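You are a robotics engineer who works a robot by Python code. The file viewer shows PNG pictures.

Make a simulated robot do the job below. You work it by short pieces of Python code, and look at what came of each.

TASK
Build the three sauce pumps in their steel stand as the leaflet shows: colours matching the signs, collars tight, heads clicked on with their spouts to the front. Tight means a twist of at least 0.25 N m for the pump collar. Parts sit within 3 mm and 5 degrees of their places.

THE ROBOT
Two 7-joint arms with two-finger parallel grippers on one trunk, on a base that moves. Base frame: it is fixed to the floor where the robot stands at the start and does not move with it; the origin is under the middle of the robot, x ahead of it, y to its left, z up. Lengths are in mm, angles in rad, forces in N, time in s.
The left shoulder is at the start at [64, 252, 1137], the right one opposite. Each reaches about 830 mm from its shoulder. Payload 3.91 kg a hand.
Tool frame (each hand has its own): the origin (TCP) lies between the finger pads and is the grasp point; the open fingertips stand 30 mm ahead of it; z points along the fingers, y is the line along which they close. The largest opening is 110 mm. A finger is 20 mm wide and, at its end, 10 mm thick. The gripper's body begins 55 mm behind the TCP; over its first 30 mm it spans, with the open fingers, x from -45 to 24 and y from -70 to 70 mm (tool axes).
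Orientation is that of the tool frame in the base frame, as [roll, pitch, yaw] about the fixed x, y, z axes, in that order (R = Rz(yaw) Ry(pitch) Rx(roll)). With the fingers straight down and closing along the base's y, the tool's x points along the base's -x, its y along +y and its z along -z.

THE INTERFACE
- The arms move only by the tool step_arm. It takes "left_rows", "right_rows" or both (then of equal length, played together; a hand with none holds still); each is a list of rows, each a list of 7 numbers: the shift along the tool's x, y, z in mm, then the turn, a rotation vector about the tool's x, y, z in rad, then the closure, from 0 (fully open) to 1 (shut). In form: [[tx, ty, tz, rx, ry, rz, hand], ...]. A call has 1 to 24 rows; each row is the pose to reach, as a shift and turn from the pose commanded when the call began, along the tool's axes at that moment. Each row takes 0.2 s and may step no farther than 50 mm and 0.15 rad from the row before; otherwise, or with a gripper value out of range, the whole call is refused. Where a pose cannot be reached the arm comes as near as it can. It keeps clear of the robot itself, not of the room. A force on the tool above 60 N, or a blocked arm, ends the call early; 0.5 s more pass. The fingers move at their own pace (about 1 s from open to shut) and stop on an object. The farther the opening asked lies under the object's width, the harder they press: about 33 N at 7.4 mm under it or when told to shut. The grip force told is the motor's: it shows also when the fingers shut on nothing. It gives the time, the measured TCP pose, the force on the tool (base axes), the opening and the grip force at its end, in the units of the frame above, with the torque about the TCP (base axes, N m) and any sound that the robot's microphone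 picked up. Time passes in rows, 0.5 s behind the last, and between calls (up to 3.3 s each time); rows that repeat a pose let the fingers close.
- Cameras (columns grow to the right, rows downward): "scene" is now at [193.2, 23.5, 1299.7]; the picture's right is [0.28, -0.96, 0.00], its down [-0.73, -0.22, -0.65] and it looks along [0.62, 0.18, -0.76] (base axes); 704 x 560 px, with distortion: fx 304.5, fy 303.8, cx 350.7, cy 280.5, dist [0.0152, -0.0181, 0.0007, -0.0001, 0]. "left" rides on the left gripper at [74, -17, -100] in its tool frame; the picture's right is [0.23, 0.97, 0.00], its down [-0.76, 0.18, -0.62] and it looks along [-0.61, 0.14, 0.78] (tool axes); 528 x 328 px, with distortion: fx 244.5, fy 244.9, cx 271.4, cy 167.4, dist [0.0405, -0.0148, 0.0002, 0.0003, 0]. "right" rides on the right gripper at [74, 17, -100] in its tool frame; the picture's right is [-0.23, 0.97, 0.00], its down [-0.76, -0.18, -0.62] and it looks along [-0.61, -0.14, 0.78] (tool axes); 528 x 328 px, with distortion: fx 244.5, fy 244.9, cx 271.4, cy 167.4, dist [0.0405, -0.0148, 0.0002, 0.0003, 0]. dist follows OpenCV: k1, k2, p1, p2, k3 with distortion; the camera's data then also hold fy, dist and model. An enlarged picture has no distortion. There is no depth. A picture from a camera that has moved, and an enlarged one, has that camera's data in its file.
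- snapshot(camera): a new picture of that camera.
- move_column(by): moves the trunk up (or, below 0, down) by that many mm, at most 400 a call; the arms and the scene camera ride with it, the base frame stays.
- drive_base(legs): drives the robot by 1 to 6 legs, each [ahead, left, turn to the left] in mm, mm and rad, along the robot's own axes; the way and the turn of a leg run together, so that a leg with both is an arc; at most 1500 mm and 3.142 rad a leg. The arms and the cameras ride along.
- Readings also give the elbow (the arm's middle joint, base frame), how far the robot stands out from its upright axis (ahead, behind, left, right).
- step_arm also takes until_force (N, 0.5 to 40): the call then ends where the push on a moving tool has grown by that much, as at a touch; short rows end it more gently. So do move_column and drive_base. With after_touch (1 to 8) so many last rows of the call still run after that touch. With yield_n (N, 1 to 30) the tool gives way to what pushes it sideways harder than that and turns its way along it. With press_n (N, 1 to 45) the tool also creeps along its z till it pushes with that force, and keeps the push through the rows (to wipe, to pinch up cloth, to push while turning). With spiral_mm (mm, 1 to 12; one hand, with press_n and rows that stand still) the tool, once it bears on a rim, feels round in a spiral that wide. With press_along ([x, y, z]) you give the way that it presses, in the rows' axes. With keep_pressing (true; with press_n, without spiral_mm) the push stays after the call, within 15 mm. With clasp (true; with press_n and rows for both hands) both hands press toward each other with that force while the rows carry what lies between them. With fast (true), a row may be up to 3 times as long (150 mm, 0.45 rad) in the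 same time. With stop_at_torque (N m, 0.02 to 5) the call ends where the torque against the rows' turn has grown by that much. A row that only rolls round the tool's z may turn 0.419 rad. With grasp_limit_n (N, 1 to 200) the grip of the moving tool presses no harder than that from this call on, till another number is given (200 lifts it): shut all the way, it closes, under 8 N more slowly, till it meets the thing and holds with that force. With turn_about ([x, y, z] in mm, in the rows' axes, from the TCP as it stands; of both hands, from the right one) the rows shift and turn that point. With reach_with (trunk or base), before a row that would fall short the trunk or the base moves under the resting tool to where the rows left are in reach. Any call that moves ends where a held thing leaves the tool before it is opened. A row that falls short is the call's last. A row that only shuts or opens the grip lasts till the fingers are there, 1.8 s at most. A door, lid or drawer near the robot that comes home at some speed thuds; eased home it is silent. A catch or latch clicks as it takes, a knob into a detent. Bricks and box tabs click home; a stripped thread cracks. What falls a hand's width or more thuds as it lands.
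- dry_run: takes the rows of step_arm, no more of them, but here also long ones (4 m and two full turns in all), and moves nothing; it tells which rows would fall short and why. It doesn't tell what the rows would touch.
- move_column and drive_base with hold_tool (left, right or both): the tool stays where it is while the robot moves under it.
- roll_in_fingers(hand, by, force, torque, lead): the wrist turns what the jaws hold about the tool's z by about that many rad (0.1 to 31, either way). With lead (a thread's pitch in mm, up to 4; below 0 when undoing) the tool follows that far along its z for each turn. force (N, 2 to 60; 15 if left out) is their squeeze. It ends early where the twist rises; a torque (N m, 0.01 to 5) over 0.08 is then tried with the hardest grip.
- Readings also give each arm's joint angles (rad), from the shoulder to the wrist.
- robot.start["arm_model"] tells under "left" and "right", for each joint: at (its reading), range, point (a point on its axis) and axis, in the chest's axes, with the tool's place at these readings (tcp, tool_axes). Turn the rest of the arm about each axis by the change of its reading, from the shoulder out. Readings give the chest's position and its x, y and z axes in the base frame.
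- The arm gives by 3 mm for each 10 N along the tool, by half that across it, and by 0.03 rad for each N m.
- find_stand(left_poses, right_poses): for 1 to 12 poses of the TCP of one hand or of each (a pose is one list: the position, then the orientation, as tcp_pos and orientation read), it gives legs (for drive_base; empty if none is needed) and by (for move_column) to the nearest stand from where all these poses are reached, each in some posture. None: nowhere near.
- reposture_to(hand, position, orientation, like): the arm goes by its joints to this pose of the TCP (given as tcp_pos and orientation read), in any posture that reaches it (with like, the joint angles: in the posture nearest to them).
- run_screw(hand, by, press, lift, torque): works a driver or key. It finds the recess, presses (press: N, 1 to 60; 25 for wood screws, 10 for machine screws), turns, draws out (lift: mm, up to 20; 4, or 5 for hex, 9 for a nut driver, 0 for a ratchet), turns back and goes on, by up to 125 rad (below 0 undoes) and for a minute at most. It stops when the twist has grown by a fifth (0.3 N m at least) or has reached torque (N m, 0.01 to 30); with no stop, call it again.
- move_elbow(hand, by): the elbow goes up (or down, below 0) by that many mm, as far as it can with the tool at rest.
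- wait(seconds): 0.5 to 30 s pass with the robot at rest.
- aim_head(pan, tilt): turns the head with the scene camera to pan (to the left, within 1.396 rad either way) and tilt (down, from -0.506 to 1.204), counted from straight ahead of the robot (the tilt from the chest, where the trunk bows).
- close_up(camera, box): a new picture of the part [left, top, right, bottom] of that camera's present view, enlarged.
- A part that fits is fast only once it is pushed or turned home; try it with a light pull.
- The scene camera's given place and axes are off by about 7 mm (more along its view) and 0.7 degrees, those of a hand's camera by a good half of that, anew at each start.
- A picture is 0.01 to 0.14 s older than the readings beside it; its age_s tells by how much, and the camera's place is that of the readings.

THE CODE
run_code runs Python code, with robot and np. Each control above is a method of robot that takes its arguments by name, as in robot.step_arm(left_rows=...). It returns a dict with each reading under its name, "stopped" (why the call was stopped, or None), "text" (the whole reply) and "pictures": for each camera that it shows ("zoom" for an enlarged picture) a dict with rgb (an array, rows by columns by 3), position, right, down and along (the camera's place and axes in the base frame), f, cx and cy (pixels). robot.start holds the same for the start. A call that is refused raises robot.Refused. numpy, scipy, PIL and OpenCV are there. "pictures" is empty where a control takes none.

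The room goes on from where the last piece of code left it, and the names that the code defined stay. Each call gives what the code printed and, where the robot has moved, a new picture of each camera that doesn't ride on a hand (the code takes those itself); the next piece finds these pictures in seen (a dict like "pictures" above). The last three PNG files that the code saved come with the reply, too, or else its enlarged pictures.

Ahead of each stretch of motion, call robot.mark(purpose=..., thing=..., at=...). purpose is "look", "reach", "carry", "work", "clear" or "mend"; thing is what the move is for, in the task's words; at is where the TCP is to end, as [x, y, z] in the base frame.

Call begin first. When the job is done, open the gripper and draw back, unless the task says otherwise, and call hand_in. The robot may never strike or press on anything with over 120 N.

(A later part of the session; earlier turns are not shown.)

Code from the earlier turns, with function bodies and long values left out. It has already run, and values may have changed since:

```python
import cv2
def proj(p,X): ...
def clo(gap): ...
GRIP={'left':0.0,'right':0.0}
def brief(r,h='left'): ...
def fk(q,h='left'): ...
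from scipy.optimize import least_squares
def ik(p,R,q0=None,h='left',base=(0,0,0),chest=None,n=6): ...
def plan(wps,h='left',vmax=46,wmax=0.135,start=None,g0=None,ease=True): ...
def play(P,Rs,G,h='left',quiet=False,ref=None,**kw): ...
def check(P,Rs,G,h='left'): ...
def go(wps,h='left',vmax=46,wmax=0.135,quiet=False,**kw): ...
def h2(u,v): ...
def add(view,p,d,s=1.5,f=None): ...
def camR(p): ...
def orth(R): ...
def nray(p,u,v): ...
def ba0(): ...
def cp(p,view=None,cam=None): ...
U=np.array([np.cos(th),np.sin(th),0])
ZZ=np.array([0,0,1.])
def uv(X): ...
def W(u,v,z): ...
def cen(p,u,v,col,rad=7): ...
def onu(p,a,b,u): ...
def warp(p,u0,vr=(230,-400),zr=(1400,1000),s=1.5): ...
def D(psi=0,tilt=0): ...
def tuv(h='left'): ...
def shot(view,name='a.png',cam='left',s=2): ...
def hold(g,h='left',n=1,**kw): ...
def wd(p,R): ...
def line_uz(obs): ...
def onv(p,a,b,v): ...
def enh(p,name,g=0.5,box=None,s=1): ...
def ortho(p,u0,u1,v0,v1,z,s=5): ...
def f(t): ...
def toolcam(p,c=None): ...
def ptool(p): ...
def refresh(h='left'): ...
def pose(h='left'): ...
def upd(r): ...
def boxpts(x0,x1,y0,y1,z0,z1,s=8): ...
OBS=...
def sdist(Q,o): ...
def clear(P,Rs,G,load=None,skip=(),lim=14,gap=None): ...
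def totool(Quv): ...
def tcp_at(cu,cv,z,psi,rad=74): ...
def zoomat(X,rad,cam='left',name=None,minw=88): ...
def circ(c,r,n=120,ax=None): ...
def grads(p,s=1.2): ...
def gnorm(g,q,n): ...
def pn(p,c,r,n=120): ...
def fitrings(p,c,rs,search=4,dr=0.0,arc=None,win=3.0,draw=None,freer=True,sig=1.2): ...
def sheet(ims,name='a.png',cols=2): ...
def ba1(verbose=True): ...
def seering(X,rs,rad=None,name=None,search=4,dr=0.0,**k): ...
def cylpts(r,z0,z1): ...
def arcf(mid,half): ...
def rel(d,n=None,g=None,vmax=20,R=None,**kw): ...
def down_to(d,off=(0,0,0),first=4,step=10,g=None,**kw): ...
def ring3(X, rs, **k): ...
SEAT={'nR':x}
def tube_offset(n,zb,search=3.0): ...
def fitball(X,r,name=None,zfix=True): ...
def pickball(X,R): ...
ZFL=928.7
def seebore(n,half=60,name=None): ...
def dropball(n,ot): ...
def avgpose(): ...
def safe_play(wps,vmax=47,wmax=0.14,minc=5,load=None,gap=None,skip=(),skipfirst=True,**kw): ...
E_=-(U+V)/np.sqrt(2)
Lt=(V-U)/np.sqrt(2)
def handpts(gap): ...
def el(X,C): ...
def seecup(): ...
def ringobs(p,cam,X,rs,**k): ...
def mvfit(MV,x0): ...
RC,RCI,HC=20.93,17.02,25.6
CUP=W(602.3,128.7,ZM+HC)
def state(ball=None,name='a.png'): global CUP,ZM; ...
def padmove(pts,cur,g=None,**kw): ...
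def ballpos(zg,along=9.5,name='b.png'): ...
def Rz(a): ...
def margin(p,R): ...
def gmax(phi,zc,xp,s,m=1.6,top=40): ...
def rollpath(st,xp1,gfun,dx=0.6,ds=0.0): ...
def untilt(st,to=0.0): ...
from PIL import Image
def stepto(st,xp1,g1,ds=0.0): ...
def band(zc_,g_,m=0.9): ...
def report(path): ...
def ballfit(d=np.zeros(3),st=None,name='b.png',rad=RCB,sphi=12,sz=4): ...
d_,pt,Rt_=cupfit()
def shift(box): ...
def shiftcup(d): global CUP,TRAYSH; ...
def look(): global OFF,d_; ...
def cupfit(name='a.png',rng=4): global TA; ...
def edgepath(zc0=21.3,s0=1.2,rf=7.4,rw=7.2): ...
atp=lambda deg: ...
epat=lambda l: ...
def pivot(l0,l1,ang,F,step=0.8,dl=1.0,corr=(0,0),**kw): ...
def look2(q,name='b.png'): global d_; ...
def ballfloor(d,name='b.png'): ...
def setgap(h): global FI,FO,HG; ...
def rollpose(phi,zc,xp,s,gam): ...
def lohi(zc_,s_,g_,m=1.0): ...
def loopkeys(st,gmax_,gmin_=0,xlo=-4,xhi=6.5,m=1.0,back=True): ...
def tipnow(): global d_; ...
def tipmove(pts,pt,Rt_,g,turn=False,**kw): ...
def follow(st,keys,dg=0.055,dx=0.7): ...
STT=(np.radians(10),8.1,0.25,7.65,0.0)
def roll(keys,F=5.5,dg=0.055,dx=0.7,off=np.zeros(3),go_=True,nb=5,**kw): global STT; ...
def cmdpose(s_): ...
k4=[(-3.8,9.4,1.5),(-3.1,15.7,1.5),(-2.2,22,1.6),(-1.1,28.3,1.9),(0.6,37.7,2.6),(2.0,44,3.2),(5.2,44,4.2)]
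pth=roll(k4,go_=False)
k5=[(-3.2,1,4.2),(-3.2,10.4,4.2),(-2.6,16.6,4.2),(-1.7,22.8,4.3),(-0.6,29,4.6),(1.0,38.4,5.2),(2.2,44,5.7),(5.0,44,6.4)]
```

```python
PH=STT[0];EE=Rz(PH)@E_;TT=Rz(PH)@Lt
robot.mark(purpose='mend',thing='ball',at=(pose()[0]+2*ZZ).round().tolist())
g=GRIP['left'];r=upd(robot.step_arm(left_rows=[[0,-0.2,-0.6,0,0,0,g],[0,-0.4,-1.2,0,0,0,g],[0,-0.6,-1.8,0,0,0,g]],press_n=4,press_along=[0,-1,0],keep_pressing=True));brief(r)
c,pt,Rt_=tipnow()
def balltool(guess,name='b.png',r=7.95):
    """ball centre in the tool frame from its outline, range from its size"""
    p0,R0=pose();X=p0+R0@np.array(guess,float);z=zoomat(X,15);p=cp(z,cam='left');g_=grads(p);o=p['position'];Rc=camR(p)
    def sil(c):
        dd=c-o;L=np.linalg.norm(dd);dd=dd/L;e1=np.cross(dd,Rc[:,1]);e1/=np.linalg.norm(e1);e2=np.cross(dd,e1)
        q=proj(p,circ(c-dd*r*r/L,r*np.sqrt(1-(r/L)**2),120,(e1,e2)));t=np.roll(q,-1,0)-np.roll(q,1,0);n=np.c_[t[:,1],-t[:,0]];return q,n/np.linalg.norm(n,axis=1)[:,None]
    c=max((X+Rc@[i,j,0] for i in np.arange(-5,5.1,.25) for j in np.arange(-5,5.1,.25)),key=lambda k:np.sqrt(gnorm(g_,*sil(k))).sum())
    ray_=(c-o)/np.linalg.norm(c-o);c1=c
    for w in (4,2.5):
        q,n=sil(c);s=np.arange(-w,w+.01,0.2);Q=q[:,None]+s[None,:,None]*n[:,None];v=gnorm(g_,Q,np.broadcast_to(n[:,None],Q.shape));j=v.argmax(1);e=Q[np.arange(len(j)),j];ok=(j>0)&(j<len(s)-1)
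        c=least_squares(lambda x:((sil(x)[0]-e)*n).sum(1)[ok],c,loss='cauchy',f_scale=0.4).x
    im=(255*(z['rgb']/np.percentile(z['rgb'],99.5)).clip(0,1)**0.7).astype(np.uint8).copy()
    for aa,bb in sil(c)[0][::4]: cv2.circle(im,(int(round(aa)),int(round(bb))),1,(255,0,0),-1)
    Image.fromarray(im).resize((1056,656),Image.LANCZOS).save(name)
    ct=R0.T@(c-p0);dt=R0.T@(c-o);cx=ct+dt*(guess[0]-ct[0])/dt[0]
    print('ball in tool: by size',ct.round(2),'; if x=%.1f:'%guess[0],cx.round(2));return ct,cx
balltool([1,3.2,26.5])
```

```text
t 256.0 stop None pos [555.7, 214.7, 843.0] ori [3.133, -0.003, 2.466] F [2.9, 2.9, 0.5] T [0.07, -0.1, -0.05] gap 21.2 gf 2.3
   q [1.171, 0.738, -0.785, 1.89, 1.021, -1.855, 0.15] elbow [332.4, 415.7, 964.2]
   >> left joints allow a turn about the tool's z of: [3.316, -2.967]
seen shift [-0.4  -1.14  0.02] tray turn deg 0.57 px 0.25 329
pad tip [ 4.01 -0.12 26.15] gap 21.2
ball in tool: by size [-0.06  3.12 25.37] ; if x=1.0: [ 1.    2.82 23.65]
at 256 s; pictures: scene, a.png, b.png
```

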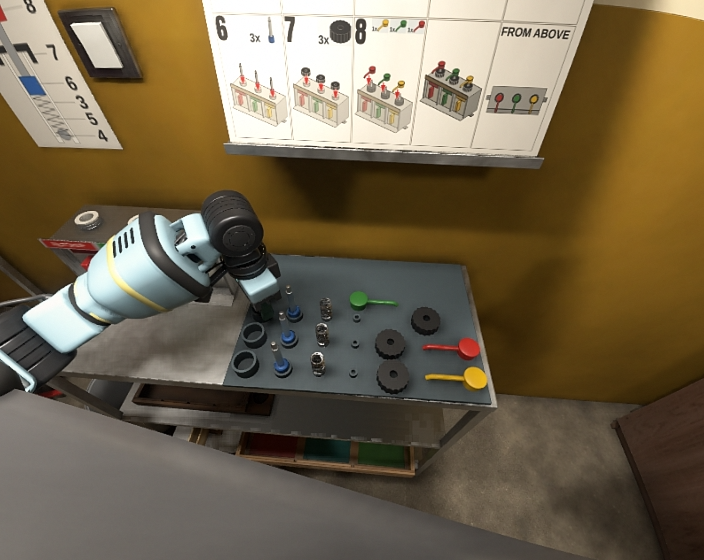

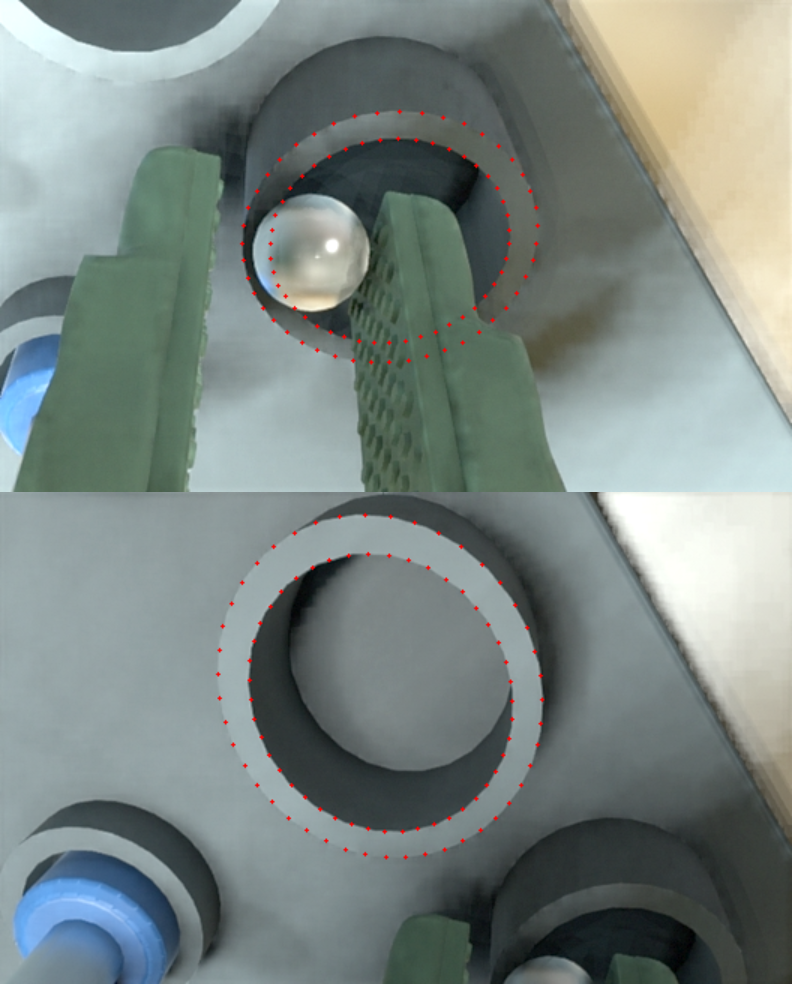

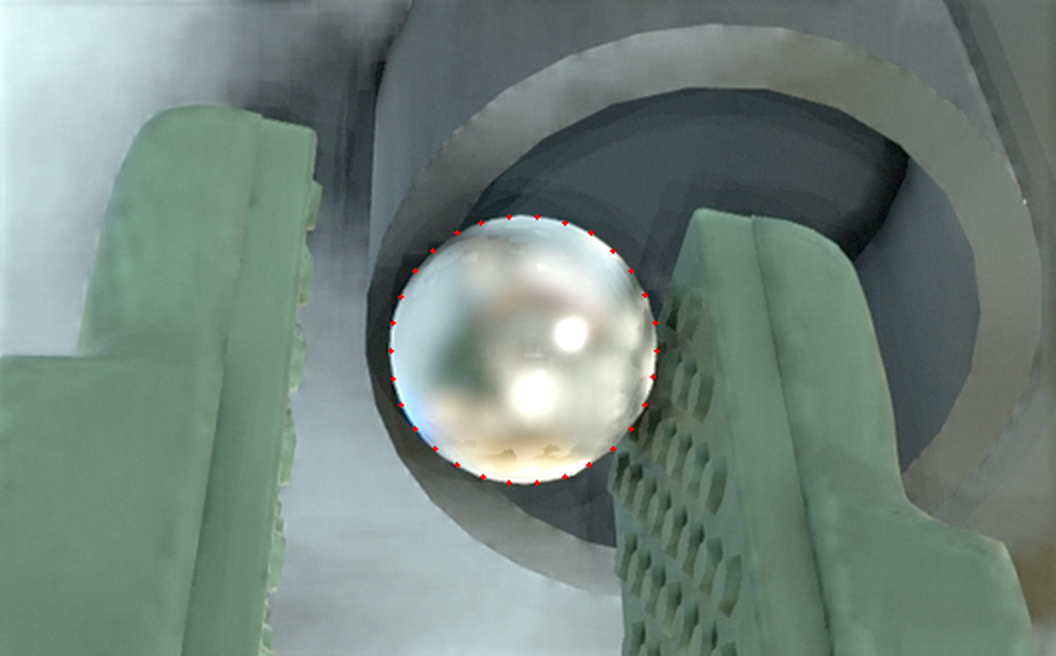

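```python
robot.mark(purpose='mend',thing='ball',at=(pose()[0]+1*ZZ).round().tolist())
r=upd(robot.step_arm(left_rows=[[0,0.2,-0.7,0,0,0,1.0],[0,0.4,-1.0,0,0,0,1.0],[0,0.4,-1.0,0,0,0,1.0],[0,0.4,-1.0,0,0,0,1.0]],grasp_limit_n=12));GRIP['left']=1.0;brief(r)
c,pt,Rt_=tipnow();balltool([0,0,25.5])
```

```text
t 257.6 stop None pos [557.3, 216.7, 844.5] ori [3.128, -0.004, 2.467] F [5.6, 5.5, 1.8] T [0.14, -0.13, 0.0] gap 14.8 gf 10.0
   q [1.21, 0.761, -0.836, 1.887, 1.049, -1.827, 0.168] elbow [335.8, 420.2, 973.0]
   >> left joints allow a turn about the tool's z of: [3.316, -2.967]
seen shift [-1.13 -1.58 -0.93] tray turn deg 0.59 px 0.25 316
pad tip [ 4.8  -0.3  27.56] gap 14.8
ball in tool: by size [-1.000e-02  7.000e-02  2.595e+01] ; if x=0.0: [ 0.    0.07 25.93]
at 258 s; pictures: scene, a.png, b.png
```

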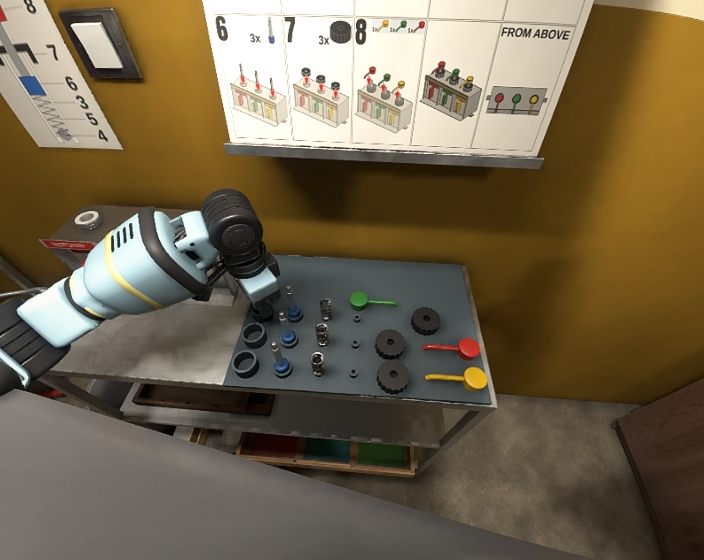

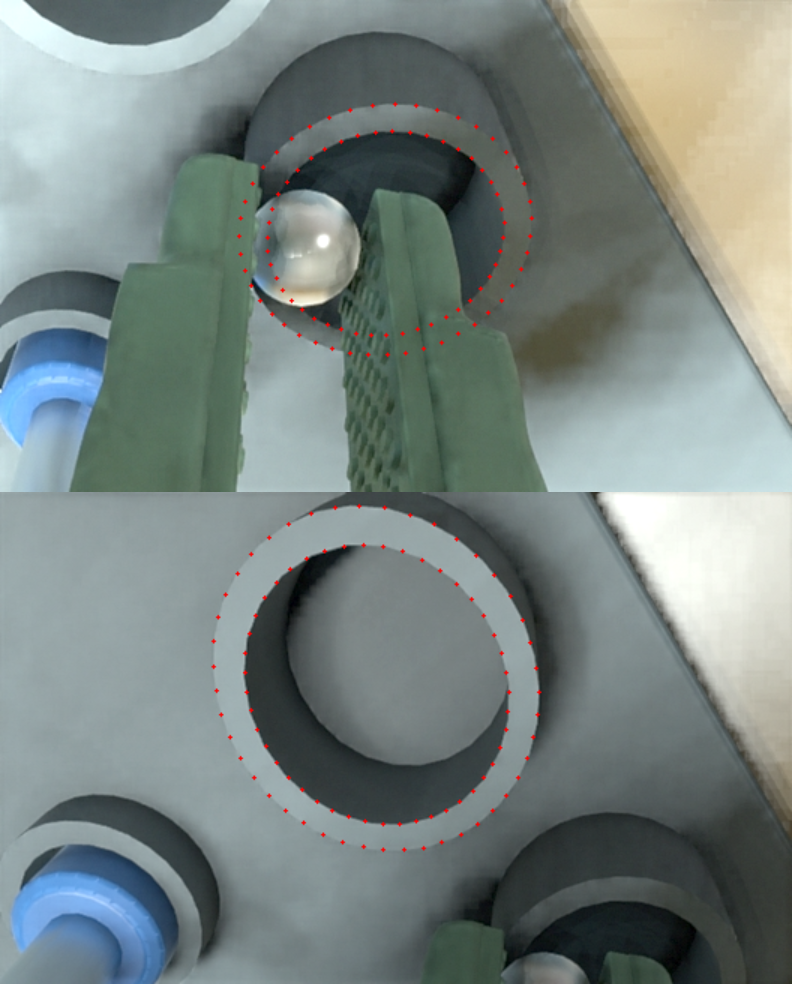

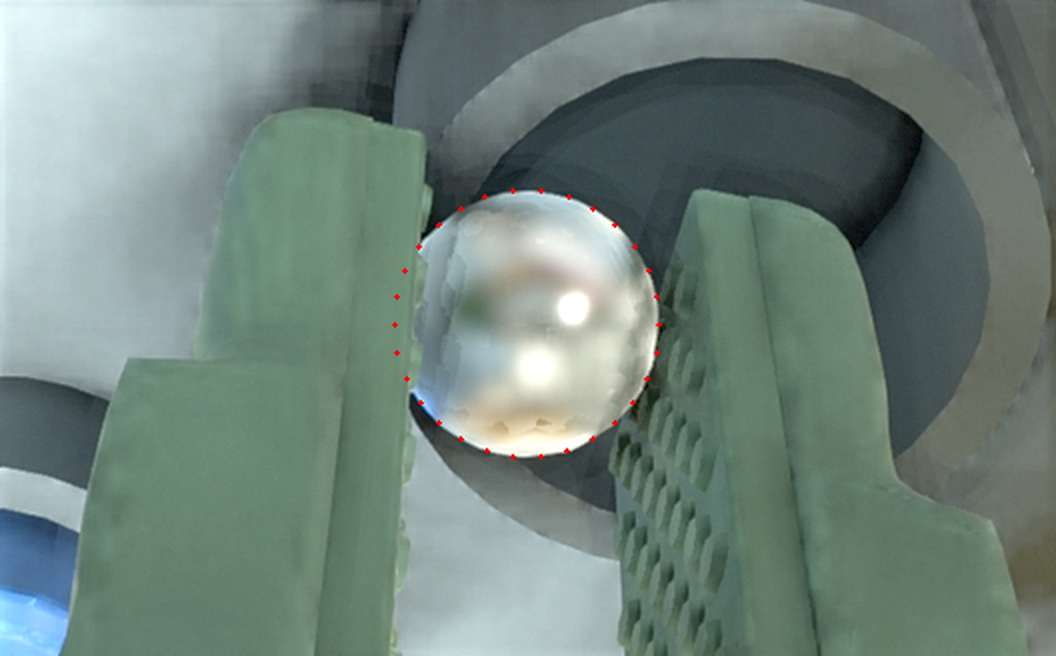

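```python
robot.mark(purpose='carry',thing='ball',at=(pose()[0]+25*ZZ).round().tolist())
r=upd(robot.step_arm(left_rows=[[0,1.3,-1.0,0,0,0,1.0],[0,2.2,-3.0,0,0,0,1.0],[0,2.5,-8,0,0,0,1.0],[0,2.5,-16,0,0,0,1.0],[0,2.5,-25,0,0,0,1.0]]));brief(r)
balltool([0,0,25.5])
```

```text
t 259.1 stop None pos [554.3, 215.5, 869.8] ori [3.141, 0.001, 2.463] F [-0.3, -0.6, 0.4] T [0.01, -0.02, 0.01] gap 14.8 gf 10.1
   q [1.321, 0.815, -0.916, 1.915, 1.161, -1.805, 0.215] elbow [346.3, 432.9, 999.8]
   >> left joints allow a turn about the tool's z of: [3.316, -2.793]
ball in tool: by size [-0.33  0.07 26.48] ; if x=0.0: [ 0.000e+00 -1.000e-02  2.593e+01]
at 259 s; pictures: scene, b.png
```

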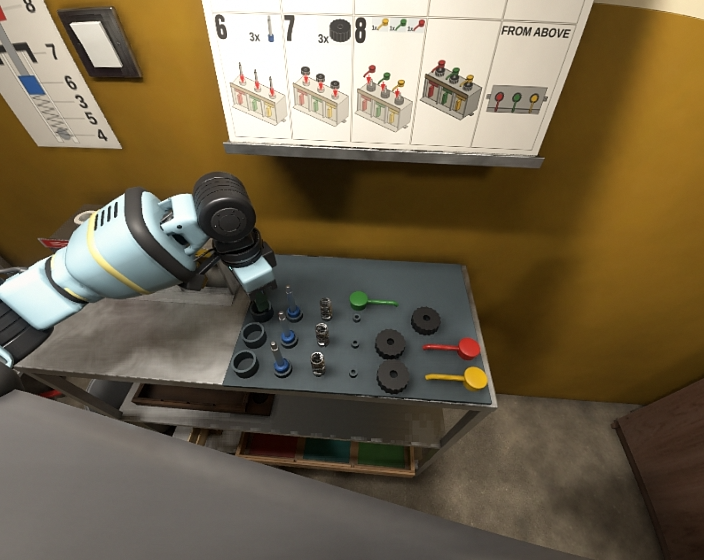

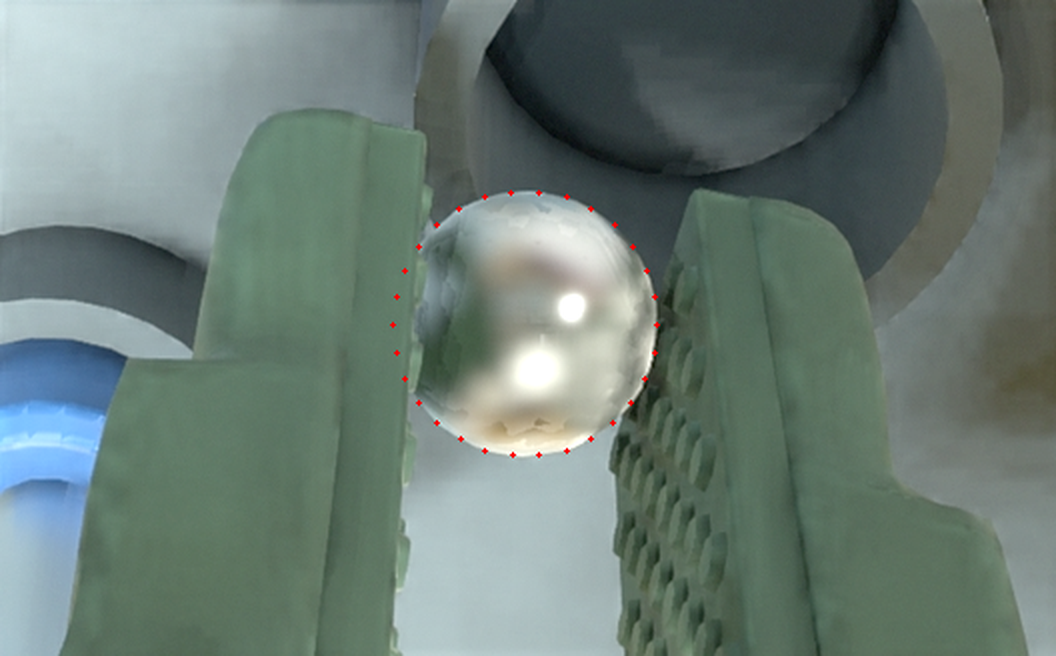

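```python
ot=np.array([0,0,26.])
tg=SEAT['nY']*[1,1,0]+(ZFL+34.5)*ZZ
robot.mark(purpose='carry',thing='ball',at=tg.round().tolist())
safe_play([(W(586,135,915),D(-40,0),None),(W(605,200,972),D(-20,0),None),(W(665,250,980),D(-3,0),None),(tg,D(0,0),None)],vmax=22,wmax=0.09,gap=15,load=np.array([[0,0,34.]]),minc=2,skip=('neck0',))
ct,cx=balltool([0,0,26]);c=seebore('nY',name='a.png');p0,R0=pose();print('ball-bore',uv((p0+R0@cx-c)*[1,1,0]),tuv())
```

```text
({}, 'wrist dist', 409, 525) 14
t 262.2 stop None pos [644.4, 370.6, 962.5] ori [3.133, -0.004, -2.972] F [0.3, 0.3, 0.1] T [-0.02, 0.01, 0.01] gap 14.8 gf 9.8
   q [1.707, 0.935, -1.051, 1.408, 1.335, -1.803, 0.565] elbow [357.6, 459.6, 1092.8]
   >> left joints allow a turn about the tool's z of: [3.491, -2.443]
ball in tool: by size [-0.95  0.14 27.54] ; if x=0.0: [-0.   -0.09 25.99]
ring [700.2 255.3 928.7] [20.37 12.5 ] 0.04 [41, 29]
ball-bore [ 1.2 -1.5  0. ] [701.4 253.6 962.3]
at 262 s; pictures: scene, b.png, a.png
```

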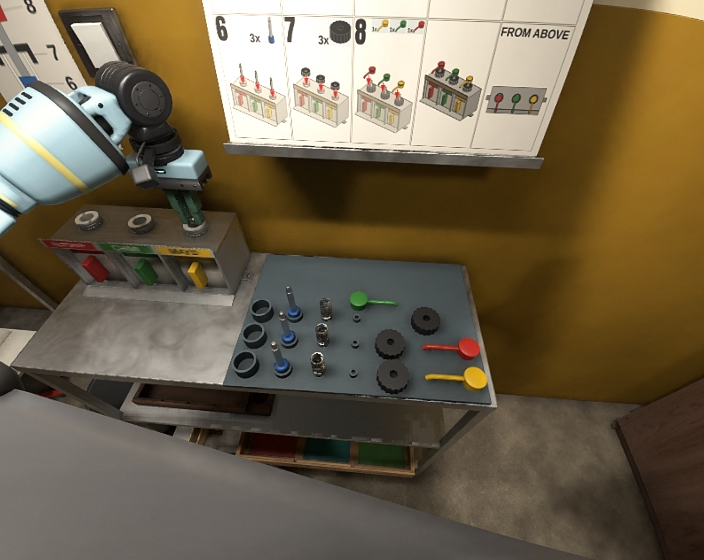

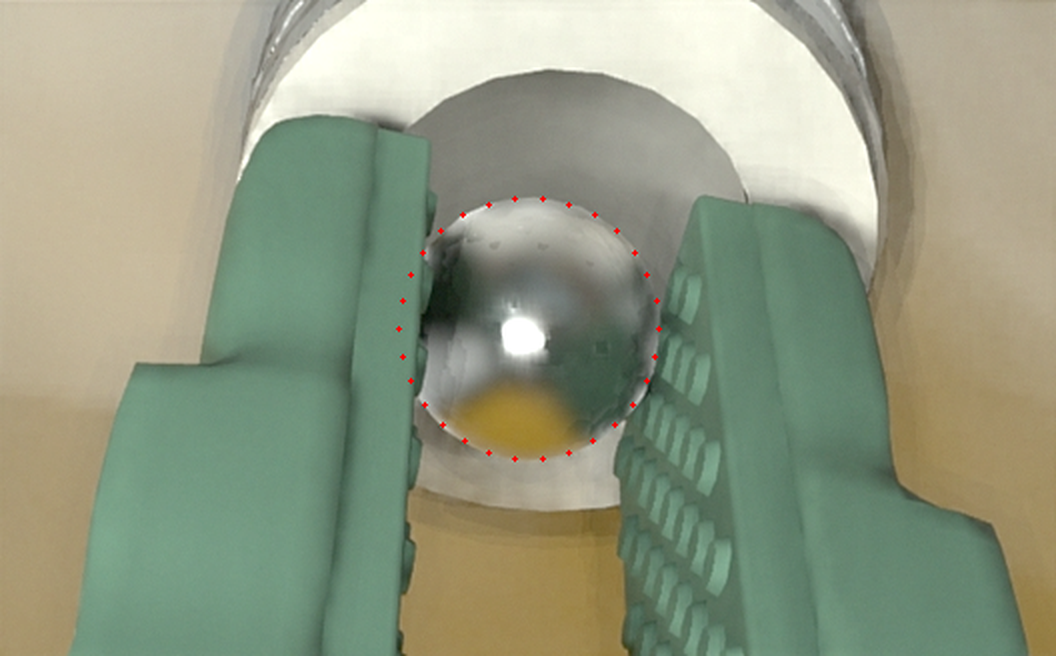

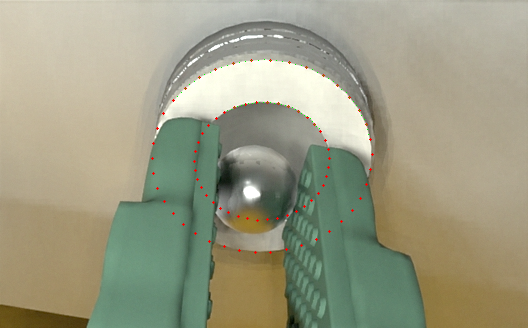

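```python
dropball('nY',cx)
S=robot.snapshot(camera='scene')
z=robot.close_up(camera='scene',box=[215,265,395,408])['pictures']['zoom'];Image.fromarray(z['rgb']).save('a.png');ZT=z
```

```text
ring [700.2 255.3 928.7] [20.37 12.5 ] 0.04 [41, 29]
ball-bore [ 1.2 -1.5  0. ] tips above 3.5
t 263.5 stop None pos [644.0, 374.1, 961.4] ori [3.14, -0.001, -2.973] F [-0.2, -0.3, -0.5] T [-0.03, -0.01, 0.02] gap 21.7 gf 0.0
   q [1.7, 0.944, -1.044, 1.412, 1.34, -1.796, 0.562] elbow [356.9, 462.5, 1090.7]
   >> left joints allow a turn about the tool's z of: [3.491, -2.443] | heard: thud
at 264 s; pictures: scene, b.png, c.png, a.png
```

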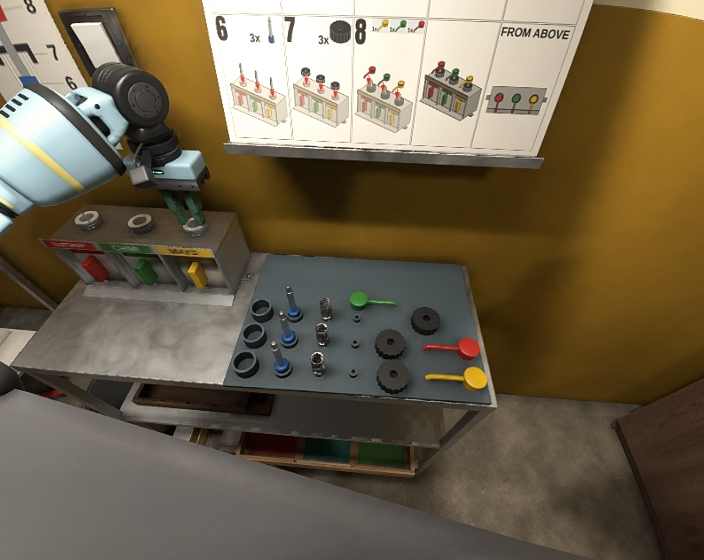

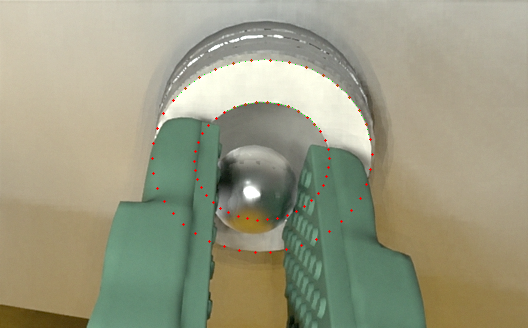

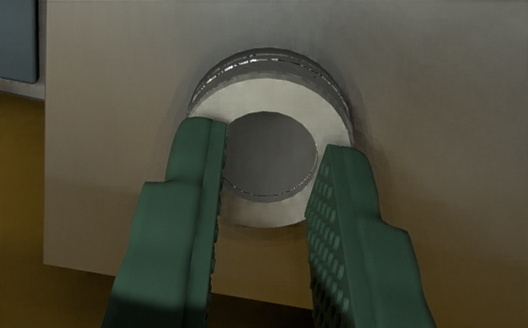

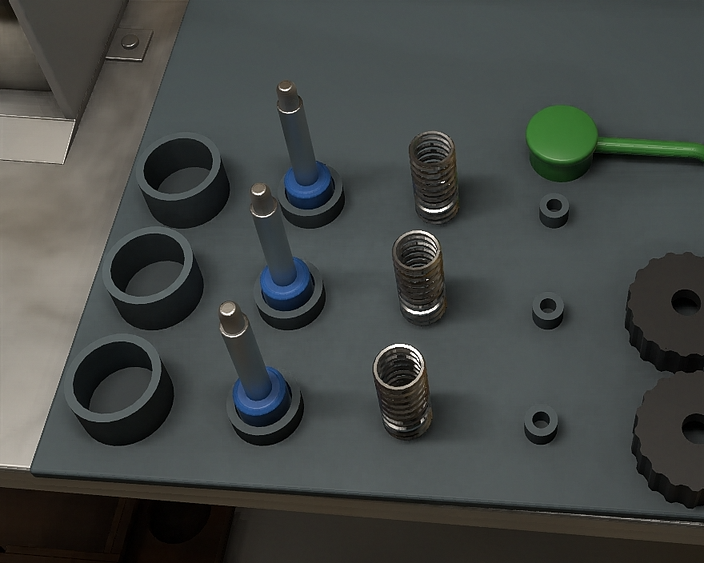

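```python
print('CUP',uv(CUP),uv(CUP+d_))
def szoom(X,rad,name=None):
    z=zoomat(X,rad,cam='scene',name=name,minw=117);return z,cp(z,cam='scene')
ims=[]
for u_ in (596,539,482):
    X=W(u_,126,813.7);z,p=szoom(X,30);d=[]
    c,r_,E,rms=fitrings(p,X,[RC,RCI],search=5,freer=False,draw=d);print('cup',uv(c),rms);ims.append(d[0])
SPR=[]
for u_ in (484,541,597.5):
    X=W(u_,-3,842);z,p=szoom(X,30);d=[]
    c,r_,E,rms=fitrings(p,X,[11.0,8.8],search=6,dr=1.0,draw=d);print('spring top',uv(c),r_,rms);ims.append(d[0]);SPR.append(c)
Image.fromarray(np.vstack([np.hstack([cv2.resize(i_,(528,420)) for i_ in ims[:3]]),np.hstack([cv2.resize(i_,(528,420)) for i_ in ims[3:]])])).save('a.png')
```

```text
CUP [596.  126.1 813.7] [594.6 124.8 812.8]
cup [594.8 126.  813.7] 0.08359804357762357
cup [537.9 125.4 813.7] 0.07421140126591652
cup [481.  124.8 813.7] 0.06308666020475151
spring top [482.2  -4.1 842. ] [9.06884924 9.06892416] 0.06479953263397054
spring top [538.7  -3.9 842. ] [10.30669771  9.00183832] 0.08482548101968845
spring top [592.9  -4.1 842. ] [11.19453615  7.84081064] 0.24327634184128577
at 264 s; pictures: a.png
```

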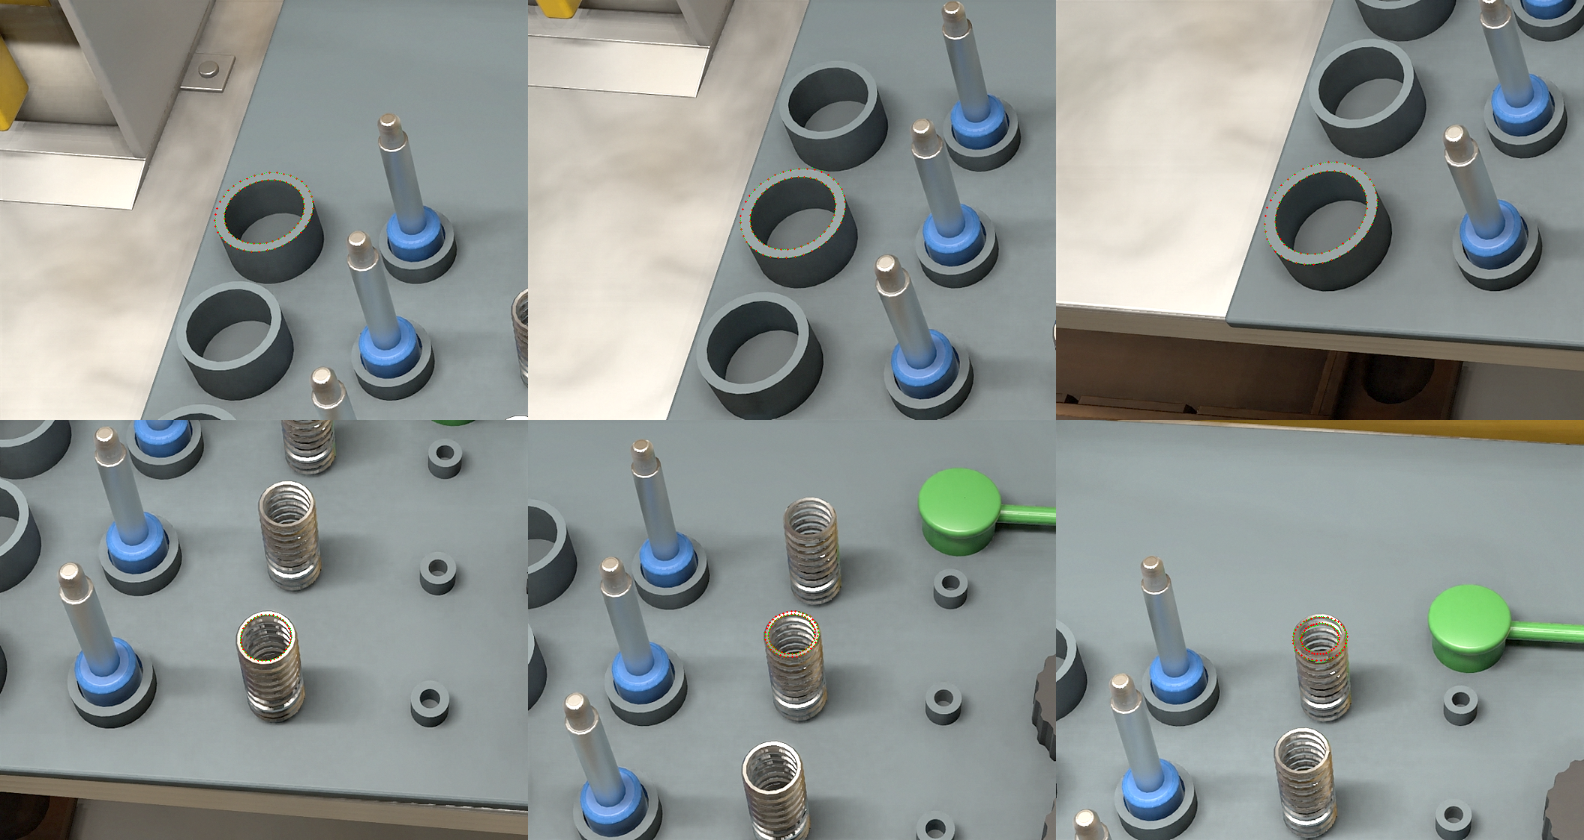

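```python
for i,(u_,v_) in enumerate(((481,124.8),(537.9,125.4),(594.8,126))):
    OBS['hold%d'%i]=('c',u_,v_,21,780,813.7);OBS['pis%d'%i]=('c',u_+.7,v_-64.6,5.8,780,884);OBS['pisb%d'%i]=('c',u_+.7,v_-64.6,12.5,780,809);OBS['pisc%d'%i]=('c',u_+.7,v_-64.6,17.5,780,797)
    OBS['spr%d'%i]=('c',u_+1.3,v_-129.2,11,780,842)
OBS['mat']=('b',443,766,-313,160,770,788)
ZS=841.5
def sprpos(i): o=OBS['spr%d'%i];return W(o[1],o[2],ZS)
def tospring(i,tilt=0,via=()):
    R=D(0,tilt);X=sprpos(i);hv=X-R[:,2]*17+21*ZZ
    p0=tuv();robot.mark(purpose='reach',thing='spring',at=(X-17*R[:,2]).round().tolist())
    u_=uv(X)[0]
    wps=[(pose()[0]+14*ZZ-5*U,None,clo(30))]+list(via)+[(W(min(u_+35,588),150,965),R,clo(36)),(W(min(u_+3,590),40,935),R,None),(hv,R,None)]
    return wps
wps=tospring(1,via=[(W(640,225,985),None,None)]);P,Rs,G=plan(wps,vmax=47);print(clear(P,Rs,G,lim=20),len(P),check(P,Rs,G));print(np.array([uv(p_) for p_ in P]))
safe_play(wps,minc=5)
z=zoomat(sprpos(1)-15*ZZ,36,name='a.png')
```

```text
({('finger', 'neck0'): (7.1, 0), ('finger', 'pis1'): (7.5, 8), ('finger', 'spr1'): (10.3, 9)}, 'wrist dist', 384, 514) 10 every row is in reach
[[687.4 254.2 978.6]
 [651.5 233.6 984.6]
 [619.1 207.3 982.6]
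 [590.8 177.8 973.5]
 [571.3 142.4 963.1]
 [558.3 103.5 954.9]
 [547.4  64.2 945. ]
 [540.4  28.  926. ]
 [538.8   3.2 892.4]
 [539.2  -3.8 879.5]]
({('finger', 'neck0'): (7.2, 0), ('finger', 'pis1'): (7.5, 8), ('finger', 'spr1'): (10.3, 9)}, 'wrist dist', 384, 513) 10
t 266.1 stop None pos [532.4, 89.5, 878.9] ori [3.135, -0.002, -2.962] F [0.6, -1.1, -0.6] T [-0.02, 0.0, 0.02] gap 35.9 gf 0.0
   q [1.623, 0.602, -1.321, 1.939, 1.271, -1.707, 1.456] elbow [416.9, 370.3, 1040.1]
   >> left joints allow a turn about the tool's z of: [4.538, -1.571]
at 266 s; pictures: scene, a.png
```

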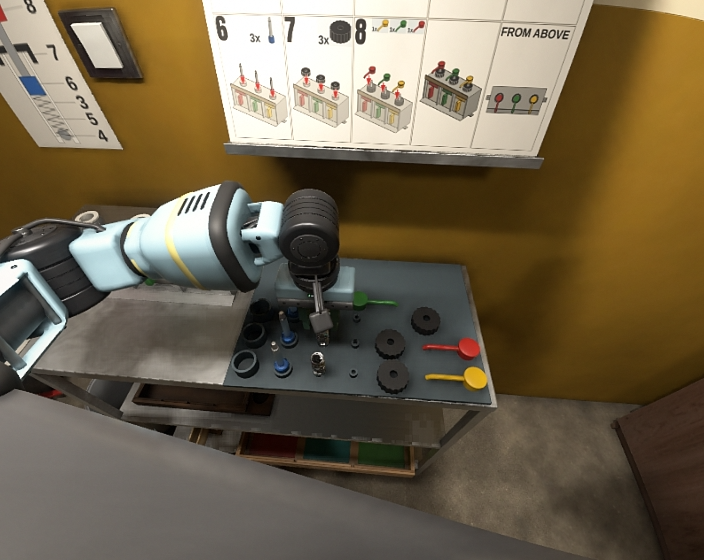

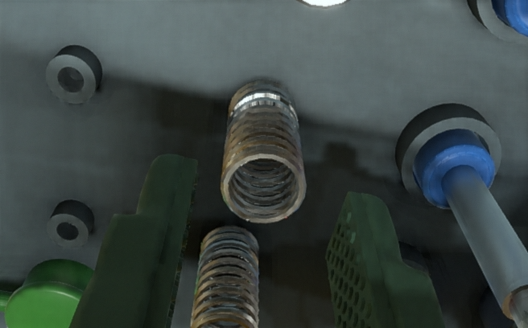

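```python
c,z,E,im=seering(sprpos(1),[10.8,9.05],search=3,freer=True,name='a.png')
c2,z,E,im=seering(sprpos(1)-53*ZZ,[10.8],search=3,freer=False,arc=[arcf(180,70)],name='b.png')
print(tuv(),uv(avgpose()[0]))
Image.open('a.png').resize((1056,656),Image.LANCZOS).save('a.png');Image.open('b.png').resize((1056,656),Image.LANCZOS).save('b.png')
```

```text
ring [539.3  -3.8 841.5] [10.67  9.01] 0.08 [75, 105]
ring [539.8  -3.7 788.5] [10.8] 0.08 [43]
[539.8  -3.6 879.6] [539.8  -3.7 879.2]
at 266 s; pictures: a.png, b.png
```

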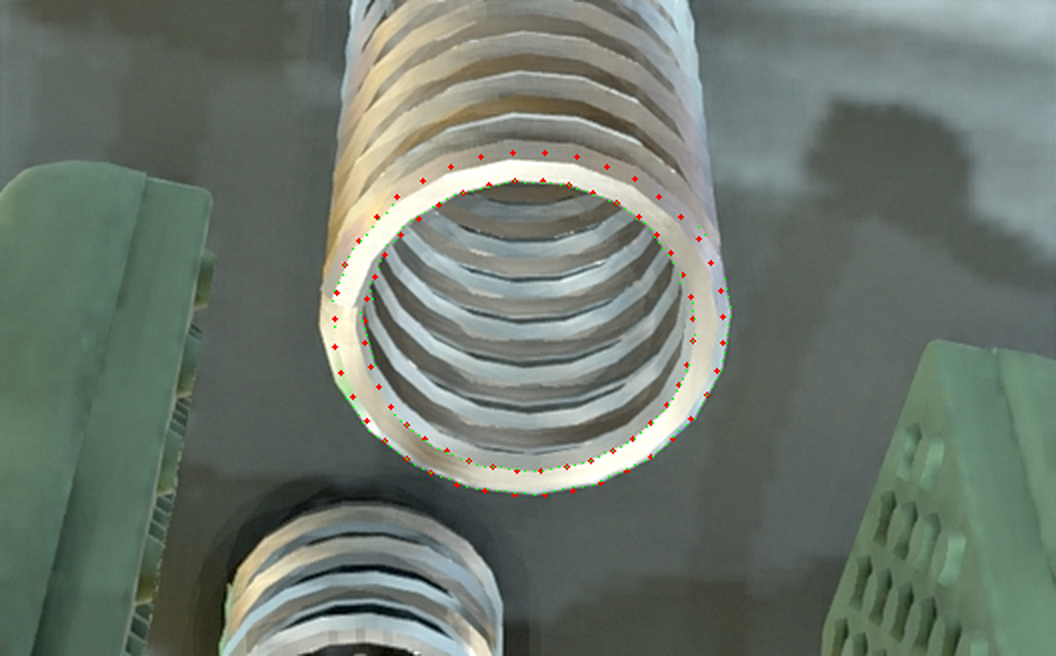

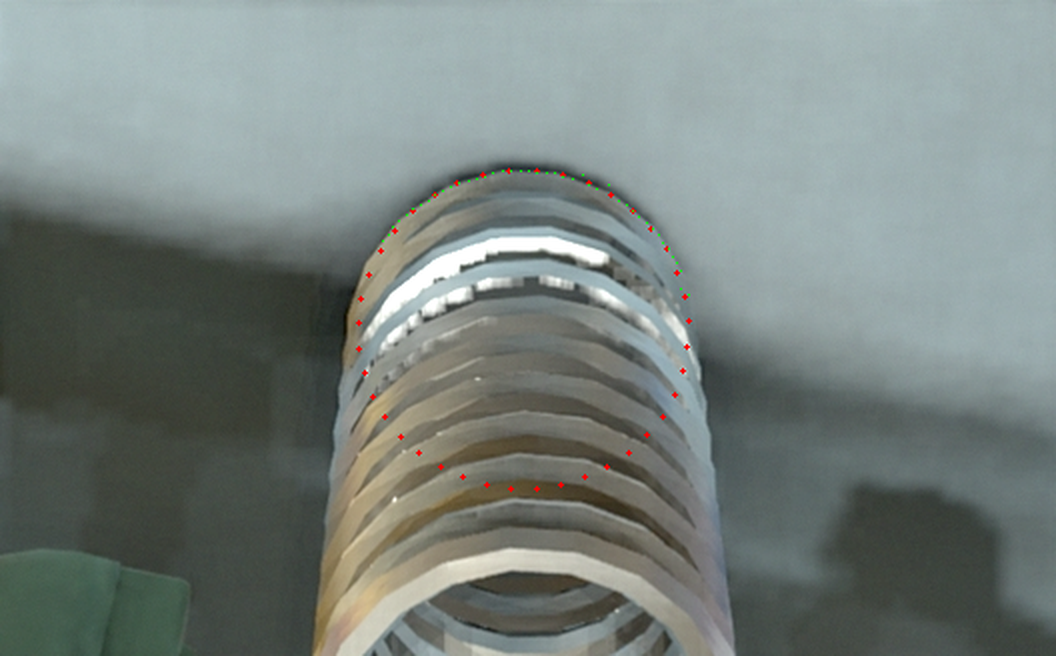

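```python
def graspspring(c,depth=14,F=10):
    p0,R0=pose();tg=c-R0[:,2]*(30-depth);robot.mark(purpose='reach',thing='spring',at=tg.round().tolist())
    P=np.array([p0+(tg-p0)*[1,1,0.45],p0+(tg-p0)*[1,1,0.88],tg,tg,tg]);P=P[:4]
    r=play(P,np.array([R0]*4),np.array([clo(34),clo(30),clo(28),1.0]),grasp_limit_n=F);return r
cs=W(539.5,-3.8,ZS);graspspring(cs)
c2,z,E,im=seering(cs-53*ZZ,[11.1],search=3,freer=False,arc=[arcf(180,70)],name='b.png');p0,R0=pose();ob=R0.T@(c2-p0);print('bottom in tool',ob.round(2))
zoomat(cs-15*ZZ,36,name='a.png')
```

```text
t 267.7 stop None pos [532.2, 88.0, 857.9] ori [3.137, -0.001, -2.963] F [0.4, 0.0, 1.0] T [0.02, -0.03, 0.0] gap 22.9 gf 6.8
   q [1.604, 0.604, -1.361, 1.918, 1.239, -1.655, 1.443] elbow [413.1, 372.4, 1031.4]
   >> left joints allow a turn about the tool's z of: [4.538, -1.745]
ring [541.   -3.6 788.5] [11.1] 0.03 [47]
bottom in tool [ 0.3   0.17 68.8 ]
at 268 s; pictures: scene, b.png, a.png
```

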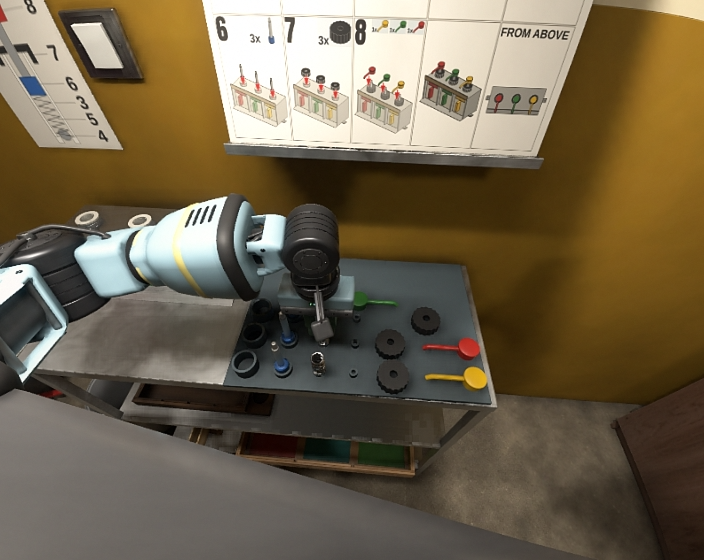

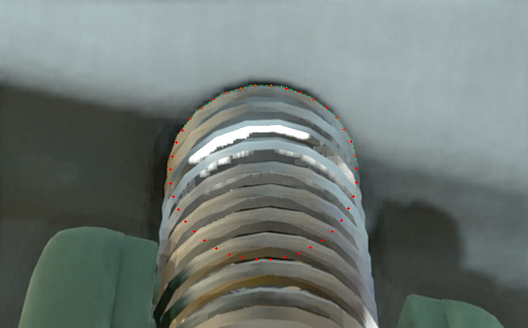

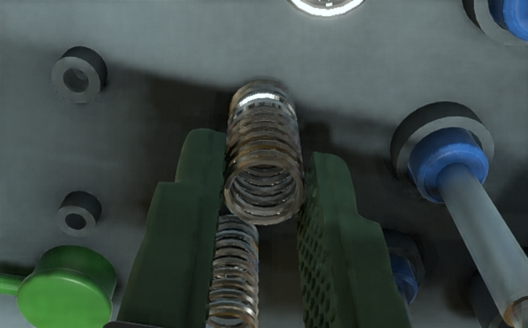

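```python
def carryspring(i,n,ob,R=None):
    R=D(0,0) if R is None else R
    OBS.pop('spr%d'%i,None);p0,R0=pose();u_,v_,_=uv(p0)
    tg=SEAT[n]*[1,1,0]+(ZFL+6)*ZZ-R@ob;ut,vt,zt=uv(tg)
    ld=np.array([ob+[11.5*np.cos(a),11.5*np.sin(a),-z_] for a in np.arange(0,6.28,.5) for z_ in (0,15,30)])
    robot.mark(purpose='carry',thing='spring',at=tg.round().tolist())
    wps=[(W(u_,v_+1,p0[2]+45),None,None),(W(u_+2,v_+22,975),None,None),(W(min(u_+35,592),140,1008),None,None),(W(ut-55,max(vt-70,225),1020),R,None),(W(ut-6,vt-6,zt+10),None,None),(tg,None,None)]
    return safe_play(wps,load=ld,gap=23,minc=3.5)
carryspring(1,'nR',ob)
def springoff(n,ob):
    p0,R0=pose();c=seebore(n,half=75,name='b.png');X=p0+R0@ob
    c2,z,E,im=seering(X,[11.1],search=2,freer=False,arc=[arcf(180,70)],name='a.png');off=(c2-c)*[1,1,0];print('spring-bore',uv(off),'pred',uv((X-c)*[1,1,0]),'above',round(X[2]-ZFL,1));return off,X[2]-ZFL
off,hz=springoff('nR',ob)
```

```text
({('load', 'mat'): (8.9, 0), ('load', 'neck2'): (4.7, 14)}, 'wrist dist', 395, 600) 15
t 271.2 stop None pos [609.1, 586.4, 1001.4] ori [-3.14, -0.006, -2.972] F [-0.3, -0.9, 0.0] T [0.01, -0.01, 0.0] gap 22.9 gf 9.8
   q [1.943, 1.1, -1.229, 0.901, 1.374, -1.765, -0.056] elbow [320.2, 490.4, 1141.0]
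   >> left joints allow a turn about the tool's z of: [2.967, -2.967]
ring [700.5 473.2 928.7] [20.37 12.5 ] 0.04 [47, 35]
ring [700.8 472.6 933.2] [11.1] 0.06 [47]
spring-bore [ 0.3 -0.5  0. ] pred [ 0.1 -0.5  0. ] above 4.5
at 271 s; pictures: scene, b.png, a.png
```

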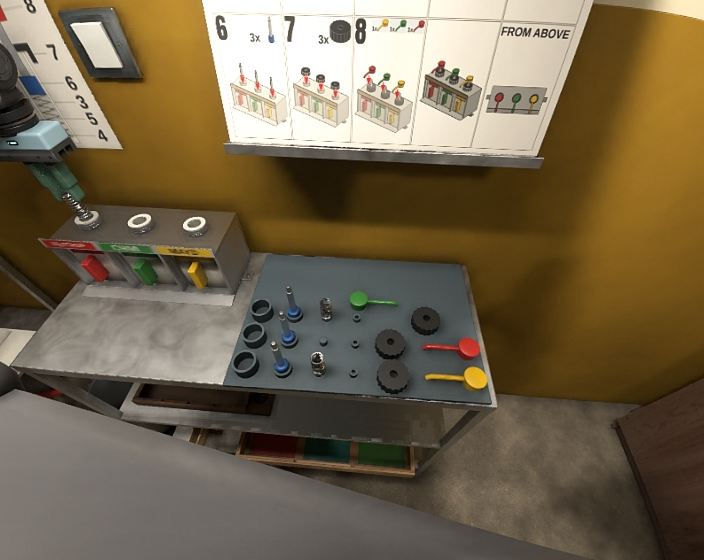

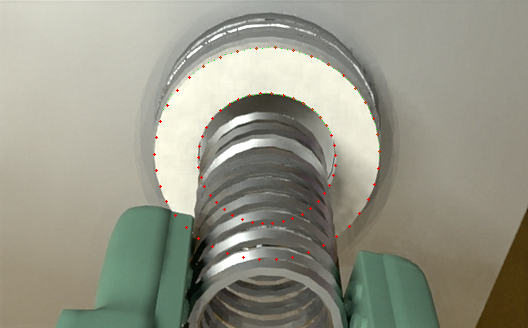

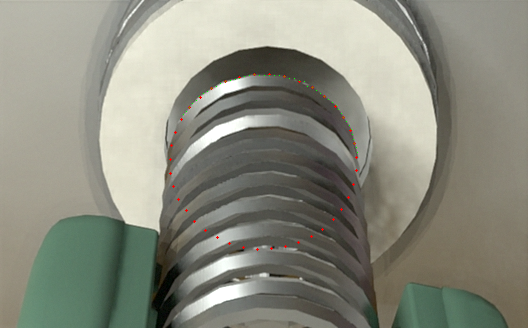

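```python
def lowerspring(n,off):
    p0,R0=pose();low=min((p0+R0@np.array([s,0,30.]))[2] for s in(-10,10))-ZFL;d=low-3
    robot.mark(purpose='carry',thing='spring',at=(p0-off-d*ZZ).round().tolist())
    r=down_to(d,off=-off,first=2,step=5,until_force=4)
    if r['stopped']: return r
    robot.mark(purpose='clear',thing='spring',at=pose()[0].round().tolist())
    hold(clo(30),n=1);zoomat(SEAT[n]*[1,1,0]+ZFL*ZZ,30,name='c.png');return r
r=lowerspring('nR',off)
```

```text
t 273.3 stop None pos [609.8, 587.8, 962.3] ori [-3.141, -0.006, -2.972] F [0.8, 0.8, -0.2] T [0.02, -0.02, -0.01] gap 22.9 gf 9.1
   q [1.88, 1.114, -1.278, 0.916, 1.421, -1.667, -0.045] elbow [318.5, 492.4, 1130.7]
   >> left joints allow a turn about the tool's z of: [2.967, -2.967]
t 273.9 stop None pos [609.7, 587.9, 962.3] ori [-3.141, -0.006, -2.972] F [-0.5, 0.9, 0.0] T [-0.01, -0.03, 0.01] gap 29.6 gf 0.1
   q [1.88, 1.114, -1.278, 0.915, 1.422, -1.665, -0.045] elbow [318.5, 492.4, 1130.7]
   >> left joints allow a turn about the tool's z of: [2.967, -2.967]
at 274 s; pictures: scene, c.png
```

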